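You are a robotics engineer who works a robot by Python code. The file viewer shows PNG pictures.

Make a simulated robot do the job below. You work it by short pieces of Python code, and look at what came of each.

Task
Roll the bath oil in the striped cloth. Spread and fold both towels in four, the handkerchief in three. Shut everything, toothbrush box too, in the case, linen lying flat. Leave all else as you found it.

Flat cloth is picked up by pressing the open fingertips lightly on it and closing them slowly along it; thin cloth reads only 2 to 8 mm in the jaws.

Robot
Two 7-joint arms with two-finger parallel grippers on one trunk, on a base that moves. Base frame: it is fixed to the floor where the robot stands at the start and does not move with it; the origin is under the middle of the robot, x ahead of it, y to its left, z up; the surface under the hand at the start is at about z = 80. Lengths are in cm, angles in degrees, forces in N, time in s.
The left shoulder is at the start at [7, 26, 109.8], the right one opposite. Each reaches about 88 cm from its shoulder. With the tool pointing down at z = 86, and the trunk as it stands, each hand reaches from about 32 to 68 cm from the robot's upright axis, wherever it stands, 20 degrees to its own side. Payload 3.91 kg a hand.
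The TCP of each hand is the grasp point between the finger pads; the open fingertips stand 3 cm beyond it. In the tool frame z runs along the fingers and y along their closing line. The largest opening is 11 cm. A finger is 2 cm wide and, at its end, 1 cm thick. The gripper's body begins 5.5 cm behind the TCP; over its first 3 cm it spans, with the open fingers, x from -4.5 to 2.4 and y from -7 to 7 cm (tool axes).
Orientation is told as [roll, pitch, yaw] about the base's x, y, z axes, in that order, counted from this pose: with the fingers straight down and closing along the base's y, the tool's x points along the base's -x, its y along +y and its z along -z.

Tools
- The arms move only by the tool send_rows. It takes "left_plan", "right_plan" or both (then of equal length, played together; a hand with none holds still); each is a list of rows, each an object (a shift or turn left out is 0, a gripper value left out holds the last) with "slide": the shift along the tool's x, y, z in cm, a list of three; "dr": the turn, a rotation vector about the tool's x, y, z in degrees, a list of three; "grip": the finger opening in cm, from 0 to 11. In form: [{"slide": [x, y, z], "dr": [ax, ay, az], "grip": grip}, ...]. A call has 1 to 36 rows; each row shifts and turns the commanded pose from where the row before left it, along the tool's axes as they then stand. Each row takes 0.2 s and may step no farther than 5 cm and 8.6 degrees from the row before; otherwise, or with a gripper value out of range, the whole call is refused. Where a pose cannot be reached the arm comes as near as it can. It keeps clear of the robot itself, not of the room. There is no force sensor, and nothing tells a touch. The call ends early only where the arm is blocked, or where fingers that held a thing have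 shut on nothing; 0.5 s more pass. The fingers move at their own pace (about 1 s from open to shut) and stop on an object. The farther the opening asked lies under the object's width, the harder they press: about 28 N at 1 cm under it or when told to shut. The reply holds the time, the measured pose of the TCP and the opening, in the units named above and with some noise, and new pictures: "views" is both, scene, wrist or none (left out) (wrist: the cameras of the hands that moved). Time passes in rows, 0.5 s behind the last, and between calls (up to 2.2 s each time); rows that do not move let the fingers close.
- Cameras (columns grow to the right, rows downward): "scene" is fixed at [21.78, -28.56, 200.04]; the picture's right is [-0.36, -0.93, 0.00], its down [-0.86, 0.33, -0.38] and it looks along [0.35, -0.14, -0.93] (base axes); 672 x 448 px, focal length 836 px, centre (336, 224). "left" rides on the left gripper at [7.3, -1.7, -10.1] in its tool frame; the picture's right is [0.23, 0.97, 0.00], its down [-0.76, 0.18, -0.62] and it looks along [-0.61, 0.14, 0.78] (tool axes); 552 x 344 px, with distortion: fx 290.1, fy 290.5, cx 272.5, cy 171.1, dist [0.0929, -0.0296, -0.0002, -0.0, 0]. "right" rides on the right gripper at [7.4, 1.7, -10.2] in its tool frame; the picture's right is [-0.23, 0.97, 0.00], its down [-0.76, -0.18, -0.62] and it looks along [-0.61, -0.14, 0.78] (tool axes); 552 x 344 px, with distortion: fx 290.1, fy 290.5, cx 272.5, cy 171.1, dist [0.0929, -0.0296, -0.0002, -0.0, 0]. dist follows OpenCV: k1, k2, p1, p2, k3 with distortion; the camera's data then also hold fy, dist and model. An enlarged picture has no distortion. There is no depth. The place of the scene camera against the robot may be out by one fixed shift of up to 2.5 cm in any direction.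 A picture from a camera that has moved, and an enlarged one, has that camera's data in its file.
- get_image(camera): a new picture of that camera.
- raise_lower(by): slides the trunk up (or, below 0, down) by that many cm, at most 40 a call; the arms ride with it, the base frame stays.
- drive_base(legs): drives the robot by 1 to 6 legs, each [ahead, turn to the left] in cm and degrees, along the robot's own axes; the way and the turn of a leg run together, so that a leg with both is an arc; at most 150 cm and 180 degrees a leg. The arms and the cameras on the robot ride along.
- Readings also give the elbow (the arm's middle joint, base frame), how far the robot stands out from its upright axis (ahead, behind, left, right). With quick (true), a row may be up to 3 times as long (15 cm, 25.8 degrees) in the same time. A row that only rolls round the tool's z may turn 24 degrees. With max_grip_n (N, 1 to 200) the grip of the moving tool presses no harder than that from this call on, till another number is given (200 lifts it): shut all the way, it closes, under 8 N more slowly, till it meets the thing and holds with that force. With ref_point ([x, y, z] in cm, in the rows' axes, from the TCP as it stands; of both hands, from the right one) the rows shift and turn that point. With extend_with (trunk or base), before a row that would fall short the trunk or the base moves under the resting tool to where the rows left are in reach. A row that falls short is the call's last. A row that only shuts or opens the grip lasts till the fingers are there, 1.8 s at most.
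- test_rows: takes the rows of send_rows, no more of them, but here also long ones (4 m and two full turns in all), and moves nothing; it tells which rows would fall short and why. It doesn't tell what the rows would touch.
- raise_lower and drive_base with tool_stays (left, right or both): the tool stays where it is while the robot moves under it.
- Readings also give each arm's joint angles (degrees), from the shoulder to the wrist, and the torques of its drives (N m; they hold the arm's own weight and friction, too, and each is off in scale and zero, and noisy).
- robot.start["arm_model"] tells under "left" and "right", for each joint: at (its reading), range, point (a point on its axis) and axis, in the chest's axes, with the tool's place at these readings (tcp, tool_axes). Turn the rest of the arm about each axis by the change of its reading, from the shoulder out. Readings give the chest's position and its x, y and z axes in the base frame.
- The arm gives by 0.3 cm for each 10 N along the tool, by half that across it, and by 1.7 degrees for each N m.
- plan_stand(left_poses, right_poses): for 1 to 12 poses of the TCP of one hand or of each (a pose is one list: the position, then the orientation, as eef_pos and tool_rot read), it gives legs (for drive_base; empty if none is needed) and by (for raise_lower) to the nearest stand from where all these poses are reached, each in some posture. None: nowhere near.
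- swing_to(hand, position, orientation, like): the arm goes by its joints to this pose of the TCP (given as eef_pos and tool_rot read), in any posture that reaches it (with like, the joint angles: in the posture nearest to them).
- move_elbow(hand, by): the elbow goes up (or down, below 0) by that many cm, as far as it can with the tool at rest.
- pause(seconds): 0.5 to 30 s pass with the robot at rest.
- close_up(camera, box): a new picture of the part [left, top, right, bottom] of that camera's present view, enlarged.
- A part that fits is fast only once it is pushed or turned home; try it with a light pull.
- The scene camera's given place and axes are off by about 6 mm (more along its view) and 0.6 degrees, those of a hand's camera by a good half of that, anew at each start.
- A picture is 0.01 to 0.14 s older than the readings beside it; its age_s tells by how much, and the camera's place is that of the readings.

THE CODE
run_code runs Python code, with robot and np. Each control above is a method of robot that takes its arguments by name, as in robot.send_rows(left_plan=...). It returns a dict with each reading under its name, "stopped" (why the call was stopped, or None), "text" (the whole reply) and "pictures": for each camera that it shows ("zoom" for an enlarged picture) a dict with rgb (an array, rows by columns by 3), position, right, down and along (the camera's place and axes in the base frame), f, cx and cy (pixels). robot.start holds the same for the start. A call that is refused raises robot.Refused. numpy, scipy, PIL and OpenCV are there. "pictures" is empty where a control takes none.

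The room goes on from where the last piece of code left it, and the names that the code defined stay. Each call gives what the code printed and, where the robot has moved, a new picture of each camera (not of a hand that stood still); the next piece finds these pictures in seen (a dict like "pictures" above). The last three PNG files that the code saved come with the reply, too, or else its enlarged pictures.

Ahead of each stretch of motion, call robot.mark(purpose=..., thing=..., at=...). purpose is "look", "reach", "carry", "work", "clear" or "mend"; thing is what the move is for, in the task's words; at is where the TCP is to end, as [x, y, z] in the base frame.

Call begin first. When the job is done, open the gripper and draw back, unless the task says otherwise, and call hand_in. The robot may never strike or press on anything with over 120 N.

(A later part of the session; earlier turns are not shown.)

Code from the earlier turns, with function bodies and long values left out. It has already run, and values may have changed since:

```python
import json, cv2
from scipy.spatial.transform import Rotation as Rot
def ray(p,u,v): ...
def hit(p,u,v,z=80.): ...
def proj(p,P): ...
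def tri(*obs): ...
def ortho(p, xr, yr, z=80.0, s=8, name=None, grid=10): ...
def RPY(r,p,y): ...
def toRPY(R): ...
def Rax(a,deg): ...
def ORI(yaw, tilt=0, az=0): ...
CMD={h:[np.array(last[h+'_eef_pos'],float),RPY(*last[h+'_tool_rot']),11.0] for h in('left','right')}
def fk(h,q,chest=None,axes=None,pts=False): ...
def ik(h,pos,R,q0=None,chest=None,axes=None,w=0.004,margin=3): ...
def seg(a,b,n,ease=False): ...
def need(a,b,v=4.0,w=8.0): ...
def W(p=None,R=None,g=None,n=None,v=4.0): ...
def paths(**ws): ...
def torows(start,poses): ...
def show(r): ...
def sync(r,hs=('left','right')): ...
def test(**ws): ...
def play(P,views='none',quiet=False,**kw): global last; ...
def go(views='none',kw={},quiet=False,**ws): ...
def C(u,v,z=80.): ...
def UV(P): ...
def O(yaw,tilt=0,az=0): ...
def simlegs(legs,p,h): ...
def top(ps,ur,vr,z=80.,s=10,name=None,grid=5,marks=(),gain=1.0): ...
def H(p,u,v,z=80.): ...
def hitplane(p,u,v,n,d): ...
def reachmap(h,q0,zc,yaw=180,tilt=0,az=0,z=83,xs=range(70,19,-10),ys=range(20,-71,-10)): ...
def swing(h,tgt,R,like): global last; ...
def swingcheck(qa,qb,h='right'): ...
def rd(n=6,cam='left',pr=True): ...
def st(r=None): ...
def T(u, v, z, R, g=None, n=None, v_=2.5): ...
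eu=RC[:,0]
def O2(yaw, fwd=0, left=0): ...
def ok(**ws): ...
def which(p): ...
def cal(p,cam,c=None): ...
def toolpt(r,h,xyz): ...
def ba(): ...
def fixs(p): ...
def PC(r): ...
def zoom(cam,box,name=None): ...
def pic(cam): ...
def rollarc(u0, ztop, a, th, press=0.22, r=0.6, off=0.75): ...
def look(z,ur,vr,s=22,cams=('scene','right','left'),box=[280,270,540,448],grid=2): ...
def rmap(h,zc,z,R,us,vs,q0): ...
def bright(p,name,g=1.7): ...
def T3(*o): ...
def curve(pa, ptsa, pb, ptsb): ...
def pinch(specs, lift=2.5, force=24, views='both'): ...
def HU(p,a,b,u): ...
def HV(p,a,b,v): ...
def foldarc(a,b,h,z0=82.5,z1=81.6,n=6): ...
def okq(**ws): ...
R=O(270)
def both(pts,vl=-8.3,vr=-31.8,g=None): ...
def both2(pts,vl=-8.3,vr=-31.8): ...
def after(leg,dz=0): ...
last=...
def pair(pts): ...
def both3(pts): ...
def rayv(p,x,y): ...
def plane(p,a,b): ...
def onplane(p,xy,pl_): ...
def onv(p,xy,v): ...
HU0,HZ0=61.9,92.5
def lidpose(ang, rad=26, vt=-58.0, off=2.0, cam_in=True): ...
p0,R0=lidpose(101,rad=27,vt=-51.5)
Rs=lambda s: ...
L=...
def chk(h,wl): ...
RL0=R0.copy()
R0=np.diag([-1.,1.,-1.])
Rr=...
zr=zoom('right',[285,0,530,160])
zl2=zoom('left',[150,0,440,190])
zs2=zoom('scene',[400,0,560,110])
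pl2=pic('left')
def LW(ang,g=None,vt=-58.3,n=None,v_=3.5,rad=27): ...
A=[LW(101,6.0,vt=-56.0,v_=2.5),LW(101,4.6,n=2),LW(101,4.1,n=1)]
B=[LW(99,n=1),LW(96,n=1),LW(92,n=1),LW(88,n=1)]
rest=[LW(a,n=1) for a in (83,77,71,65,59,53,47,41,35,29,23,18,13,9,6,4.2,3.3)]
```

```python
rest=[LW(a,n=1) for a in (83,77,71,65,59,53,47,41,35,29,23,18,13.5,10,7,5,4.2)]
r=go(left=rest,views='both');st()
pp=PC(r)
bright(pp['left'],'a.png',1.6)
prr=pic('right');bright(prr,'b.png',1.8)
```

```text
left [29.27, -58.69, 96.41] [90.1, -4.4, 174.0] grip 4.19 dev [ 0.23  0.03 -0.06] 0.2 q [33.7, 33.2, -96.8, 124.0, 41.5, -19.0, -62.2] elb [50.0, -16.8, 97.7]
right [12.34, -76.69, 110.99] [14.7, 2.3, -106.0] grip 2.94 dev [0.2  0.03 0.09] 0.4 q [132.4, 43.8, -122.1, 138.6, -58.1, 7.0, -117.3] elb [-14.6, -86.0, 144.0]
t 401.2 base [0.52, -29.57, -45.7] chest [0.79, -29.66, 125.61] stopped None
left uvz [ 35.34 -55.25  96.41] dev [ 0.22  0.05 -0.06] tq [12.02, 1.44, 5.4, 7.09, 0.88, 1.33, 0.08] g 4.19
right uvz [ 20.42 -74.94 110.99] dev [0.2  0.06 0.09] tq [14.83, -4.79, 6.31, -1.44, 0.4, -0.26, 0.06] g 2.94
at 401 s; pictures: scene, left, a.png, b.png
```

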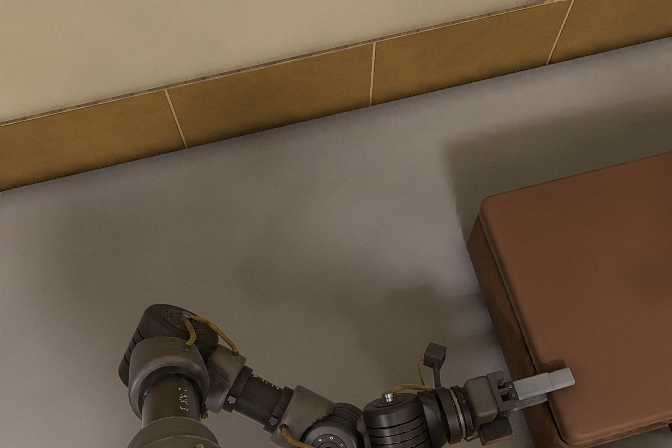

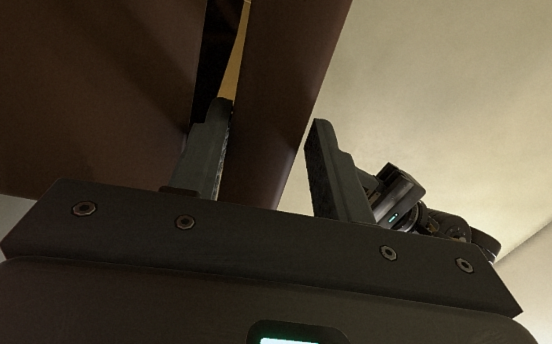

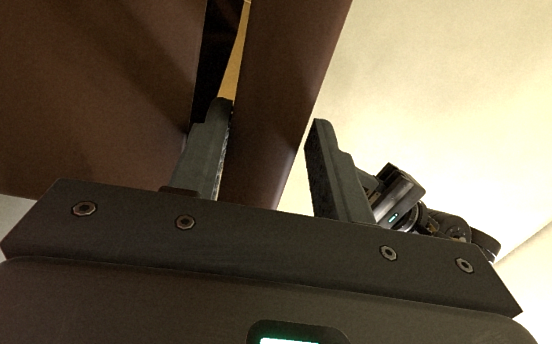

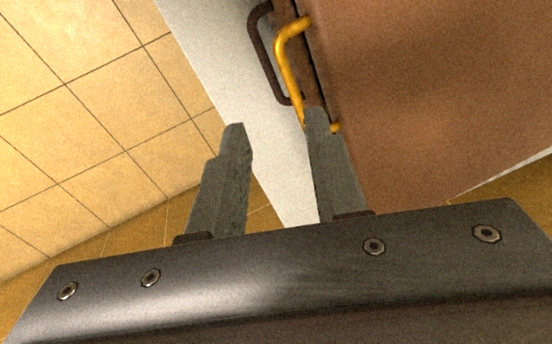

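```python
E=[LW(3.2,vt=-57.7,n=2),LW(2.6,vt=-57.0,n=2),LW(2.5,vt=-55.5,n=2),LW(2.8,vt=-51.5,g=5.0,n=2)]
if ok(left=E):
    robot.mark(purpose='clear',thing='case lid',at=list(E[-1]['p']))
    r=go(left=E,views='both',quiet=True);st()
    pp=PC(r)
    bright(pp['left'],'a.png',2.0)
    zr=zoom('right',[200,0,440,160]);bright(zr,'b.png',1.8)
    z=zoom('scene',[440,150,672,448]);bright(z,'z.png',1.7)
```

```text
left uvz [ 35.2  -48.42  95.85] dev [0.18 0.08 0.03] tq [9.52, 4.4, 4.25, 6.8, 0.54, 1.08, 0.0] g 5.05
right uvz [ 20.4  -74.96 110.99] dev [0.18 0.04 0.09] tq [15.13, -5.46, 6.39, -1.42, 0.35, -0.24, 0.1] g 2.94
at 403 s; pictures: scene, left, a.png, b.png, z.png
```

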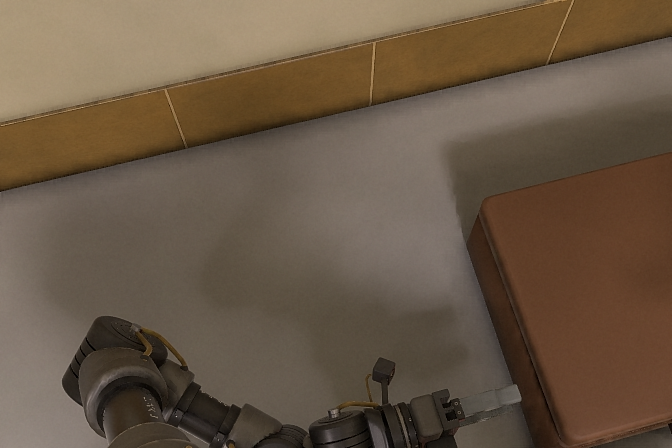

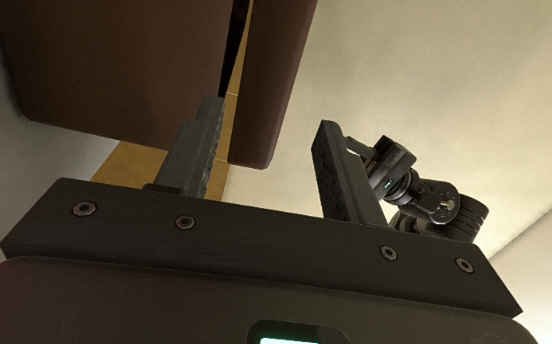

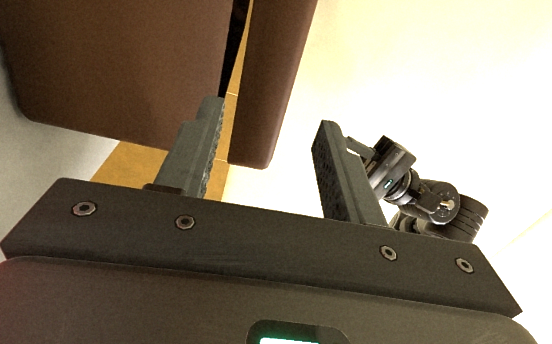

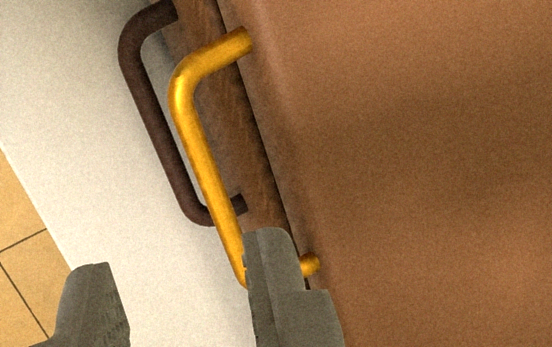

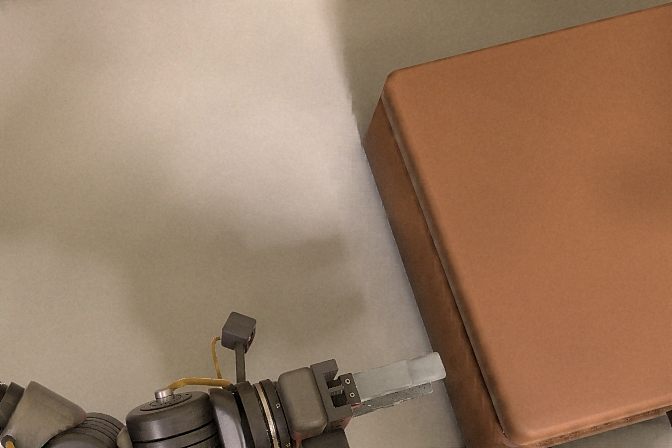

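```python
zl3=zoom('left',[150,0,350,190]);bright(zl3,'a.png',2.5)
pl3=pic('left')
for nm,xy in dict(case_rim_a=(233,3),lid_rim_a=(252,3),case_rim_b=(219,90),lid_rim_b=(238,90),lid_rim_front=(228,161),lid_top_front=(268,166),lid_top_a=(317,3)).items():
    print(nm,onv(pl3,xy,-56.3))
print(UV(CMD['right'][0]+3*CMD['right'][1][:,2]))
```

```text
case_rim_a [ 39.41 -56.3   92.66]
lid_rim_a [ 39.69 -56.3   93.65]
case_rim_b [ 34.37 -56.3   92.67]
lid_rim_b [ 34.71 -56.3   93.87]
lid_rim_front [ 28.83 -56.3   94.26]
lid_top_front [ 29.2 -56.3  97.4]
lid_top_a [ 40.64 -56.3   97.06]
[ 21. -75. 108.]
at 403 s; pictures: a.png
```

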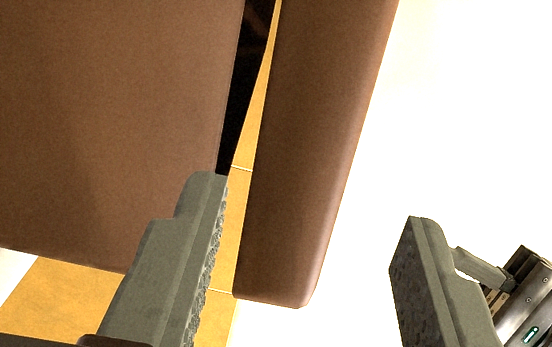

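```python
Rp=O(262)
A=[T(27.5,-77.5,103.5,O2(261,6,0),1.0,v_=3.5),T(31.5,-78.5,99.5,Rp,0.0,v_=3),T(31.5,-78.5,97.8,Rp,n=2)]
B=[T(31.5,-78.5,96.6,Rp,n=3),T(31.5,-78.5,95.7,Rp,n=3)]
if ok(right=A+B):
    robot.mark(purpose='work',thing='case lid',at=list(B[-1]['p']))
    r=go(right=A+B,views='both',quiet=True);st()
    zl3=zoom('left',[150,0,350,190]);bright(zl3,'a.png',2.5)
```

```text
left uvz [ 35.18 -48.43  95.84] dev [0.15 0.07 0.02] tq [9.42, 4.99, 4.03, 7.27, 0.63, 0.92, -0.02] g 5.05
right uvz [ 31.58 -78.54  99.15] dev [ 0.08 -0.04  0.45] tq [17.74, -2.05, 6.76, -0.02, 1.37, -0.08, 0.02] g 0.0
at 406 s; pictures: scene, right, a.png
```

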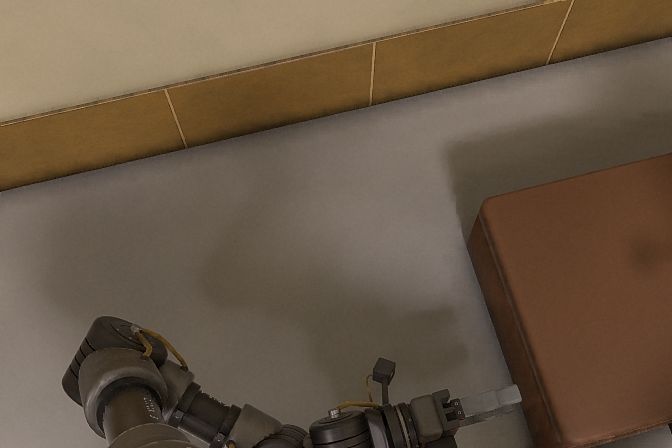

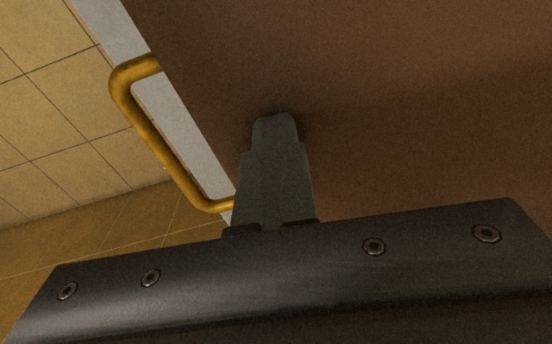

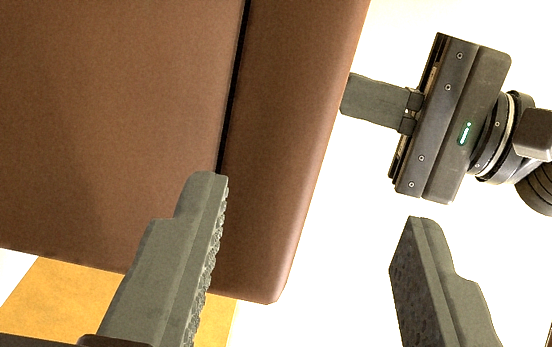

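```python
zl4=zoom('left',[205,0,275,100]);bright(zl4,'a.png',3.0)
g=zl4['rgb'].astype(float).sum(2)
for y in (10,60,120,180,240,290):
    row=cv2.GaussianBlur(g,(0,0),1)[y];x0=int(np.argmin(row[180:380]))+180
    thr=(row[x0]+np.median(row[x0-60:x0-25]))/2
    a=x0
    while row[a]<thr:a-=1
    b=x0
    while row[b]<thr:b+=1
    print(y,a,b,onv(zl4,(a,y),-56.3),onv(zl4,(b,y),-56.3))
z=zoom('scene',[450,170,600,448]);bright(z,'z.png',2.2)
```

```text
10 250 294 [ 39.37 -56.3   92.61] [ 39.55 -56.3   93.27]
60 242 291 [ 38.64 -56.3   92.62] [ 38.85 -56.3   93.37]
120 229 278 [ 37.71 -56.3   92.58] [ 37.92 -56.3   93.36]
180 218 244 [ 36.71 -56.3   92.57] [ 36.83 -56.3   93.  ]
240 210 231 [ 35.67 -56.3   92.61] [ 35.77 -56.3   92.97]
290 199 301 [ 34.71 -56.3   92.57] [ 35.21 -56.3   94.35]
at 406 s; pictures: a.png, z.png
```

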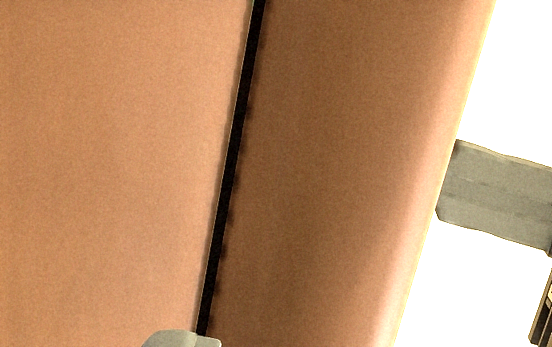

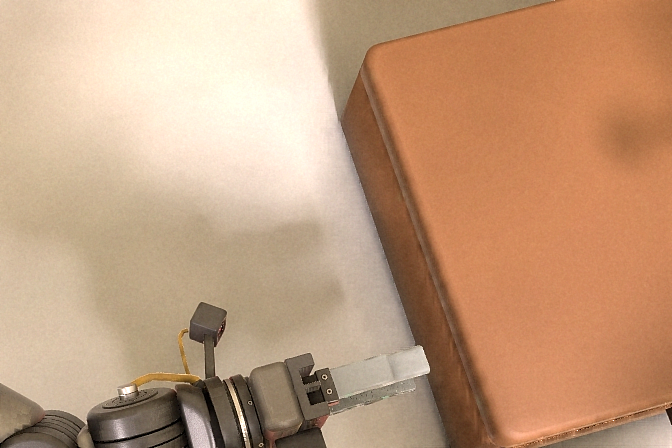

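```python
B=[T(31.5,-78.5,94.8,Rp,n=3)]
robot.mark(purpose='work',thing='case lid',at=list(B[-1]['p']))
r=go(right=B,views='none',quiet=True);st()
zl5=zoom('left',[205,0,275,100]);bright(zl5,'a.png',3.0)
```

```text
left uvz [ 35.08 -48.32  95.89] dev [0.05 0.18 0.07] tq [8.82, 4.67, 3.85, 6.52, 0.62, 1.06, 0.0] g 5.05
right uvz [ 31.57 -78.53  99.04] dev [ 0.07 -0.03  1.24] tq [9.98, -3.22, 4.15, 1.56, 2.02, -0.07, 0.09] g 0.0
at 407 s; pictures: scene, a.png
```

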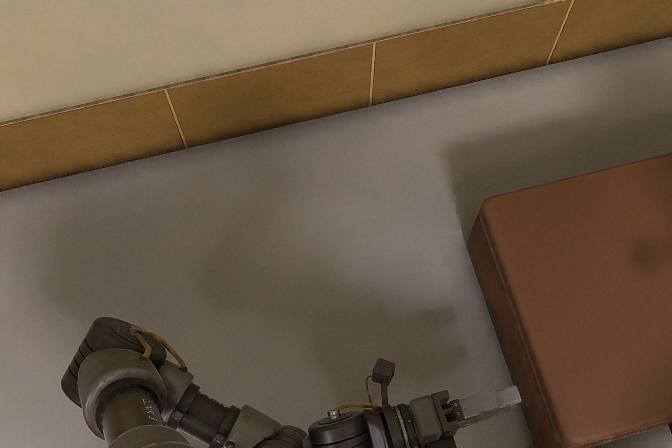

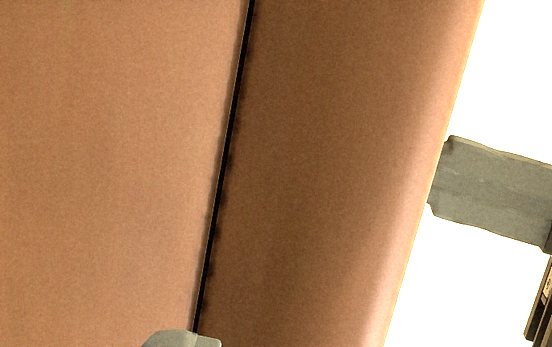

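```python
E=[T(31.5,-78.5,98,Rp,n=2),T(28,-78,104,O2(261,6,0),3,v_=3.5),T(20,-76,110,O2(260,15,0),7,v_=3.5)]
if ok(right=E):
    robot.mark(purpose='clear',thing='case lid',at=list(E[-1]['p']))
    r=go(right=E,views='both',quiet=True);st()
    zl6=zoom('left',[205,0,275,100]);bright(zl6,'a.png',3.0)
    zr=zoom('right',[200,0,440,160]);bright(zr,'b.png',2.0)
    bright(pic('left'),'c.png',2.2)
```

```text
left uvz [ 35.24 -48.43  95.84] dev [0.21 0.07 0.02] tq [8.59, 4.29, 4.12, 7.1, 0.71, 0.89, -0.05] g 5.05
right uvz [ 19.41 -75.92 112.98] dev [0.18 0.08 0.08] tq [13.72, -5.76, 6.45, -0.93, 0.49, -0.27, 0.03] g 7.04
at 409 s; pictures: scene, right, a.png, b.png, c.png
```

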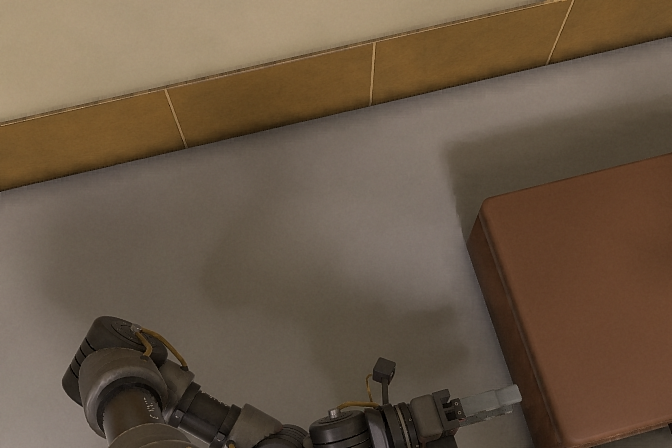

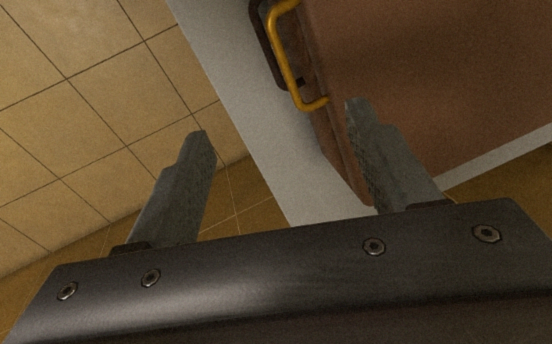

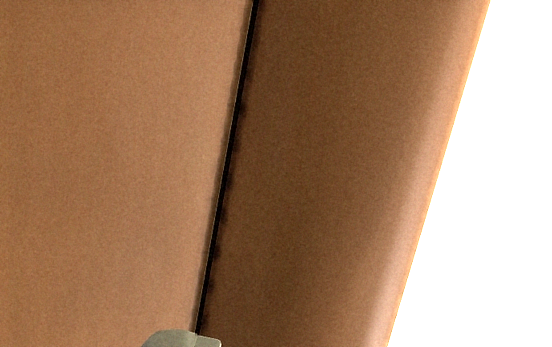

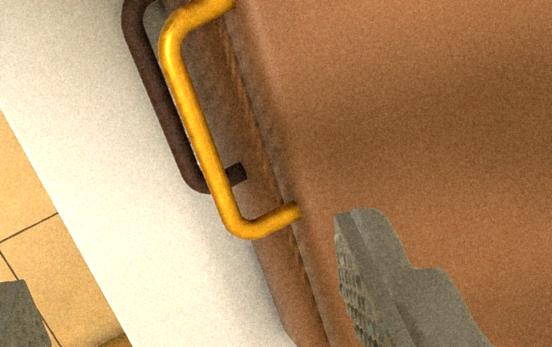

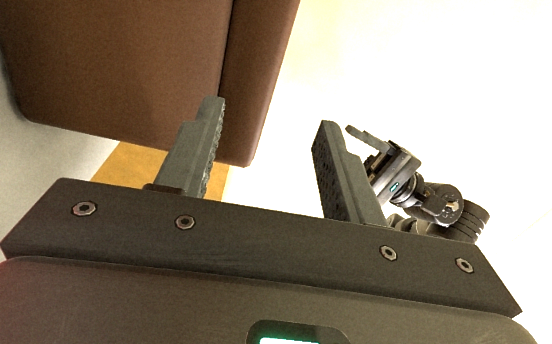

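```python
RL=CMD['left'][1]
E=[T(37,-47,101,Rax(eu,12)@RL,6,v_=3.5),T(40,-44,108,Rax(eu,25)@RL,7.5,v_=3.5)]
print(UV(E[-1]['R'][:,2]).round(2))
if ok(left=E):
    robot.mark(purpose='clear',thing='case',at=list(E[-1]['p']))
    r=go(left=E,views='both');st()
```

```text
[ 0.   -0.91 -0.42]
rows 6 left hand would fall short: row 3, 4, 5, 6 (row 3: joint 4 at its end (1 is at the shoulder); short by 2.2 cm and 3.0 degrees; the last pose is in reach with the trunk moved by 15.0 cm; with extend_with the robot looks for a place from which the rows are in reach)
at 409 s; pictures: scene
```

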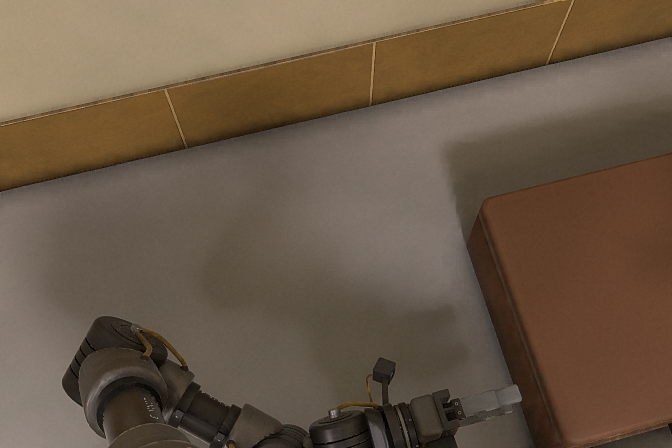

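```python
for E in ([T(41,-46,97.5,RL,6,v_=3.5),T(50,-41,101,RL,7.5,v_=3.5)],[T(41,-46,96.5,RL,6,v_=3.5),T(52,-43,99,RL,7.5,v_=3.5)]):
    if ok(left=E):
        robot.mark(purpose='clear',thing='case',at=list(E[-1]['p']))
        r=go(left=E,views='both');st()
        bright(PC(r)['left'],'a.png',1.8)
        break
```

```text
left [45.9, -43.04, 101.03] [90.1, -2.7, 174.0] grip 7.53 dev [0.22 0.06 0.03] 0.2 q [40.0, 72.5, -96.9, 130.6, 34.3, 5.7, -41.7] elb [55.7, 1.7, 114.4]
right [11.23, -77.57, 112.96] [14.9, 2.4, -105.9] grip 7.04 dev [0.19 0.04 0.06] 0.3 q [132.7, 47.9, -116.8, 138.2, -63.4, 11.5, -119.5] elb [-17.0, -86.2, 143.2]
t 411.3 base [0.51, -29.57, -45.7] chest [0.77, -29.65, 125.57] stopped None
left uvz [ 50.21 -37.92 101.03] dev [0.21 0.08 0.03] tq [8.51, 10.2, 5.19, 5.36, 1.5, 0.65, -0.05] g 7.53
right uvz [ 19.41 -75.94 112.96] dev [0.19 0.06 0.06] tq [14.38, -6.52, 6.39, -1.49, 0.41, -0.25, 0.09] g 7.04
at 411 s; pictures: scene, left, a.png
```

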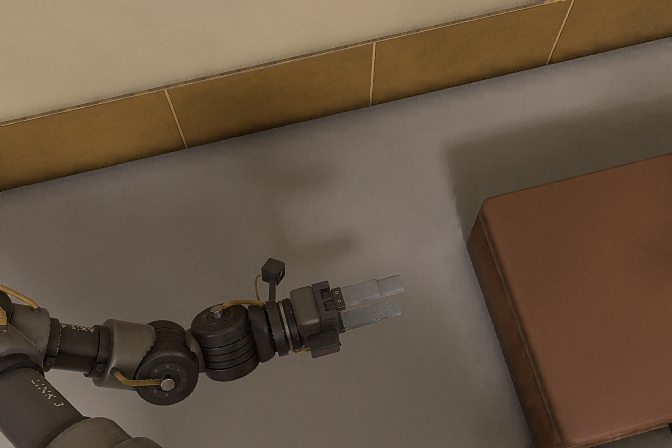

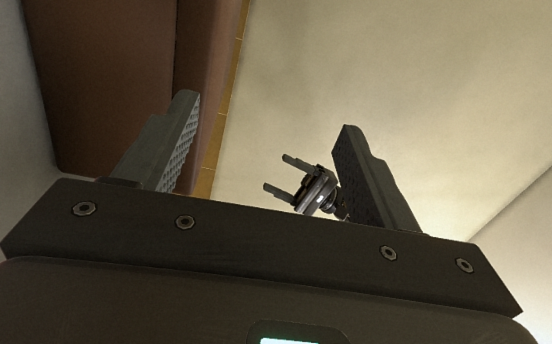

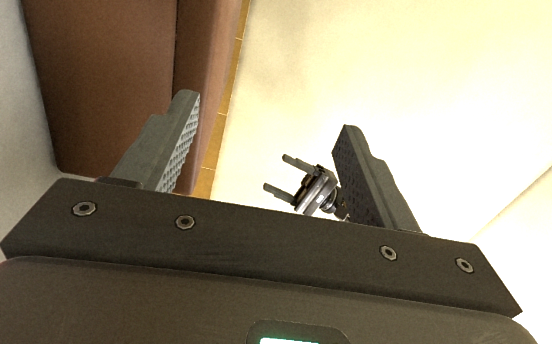

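Request:
hand_in()

```text
Handed in.
```

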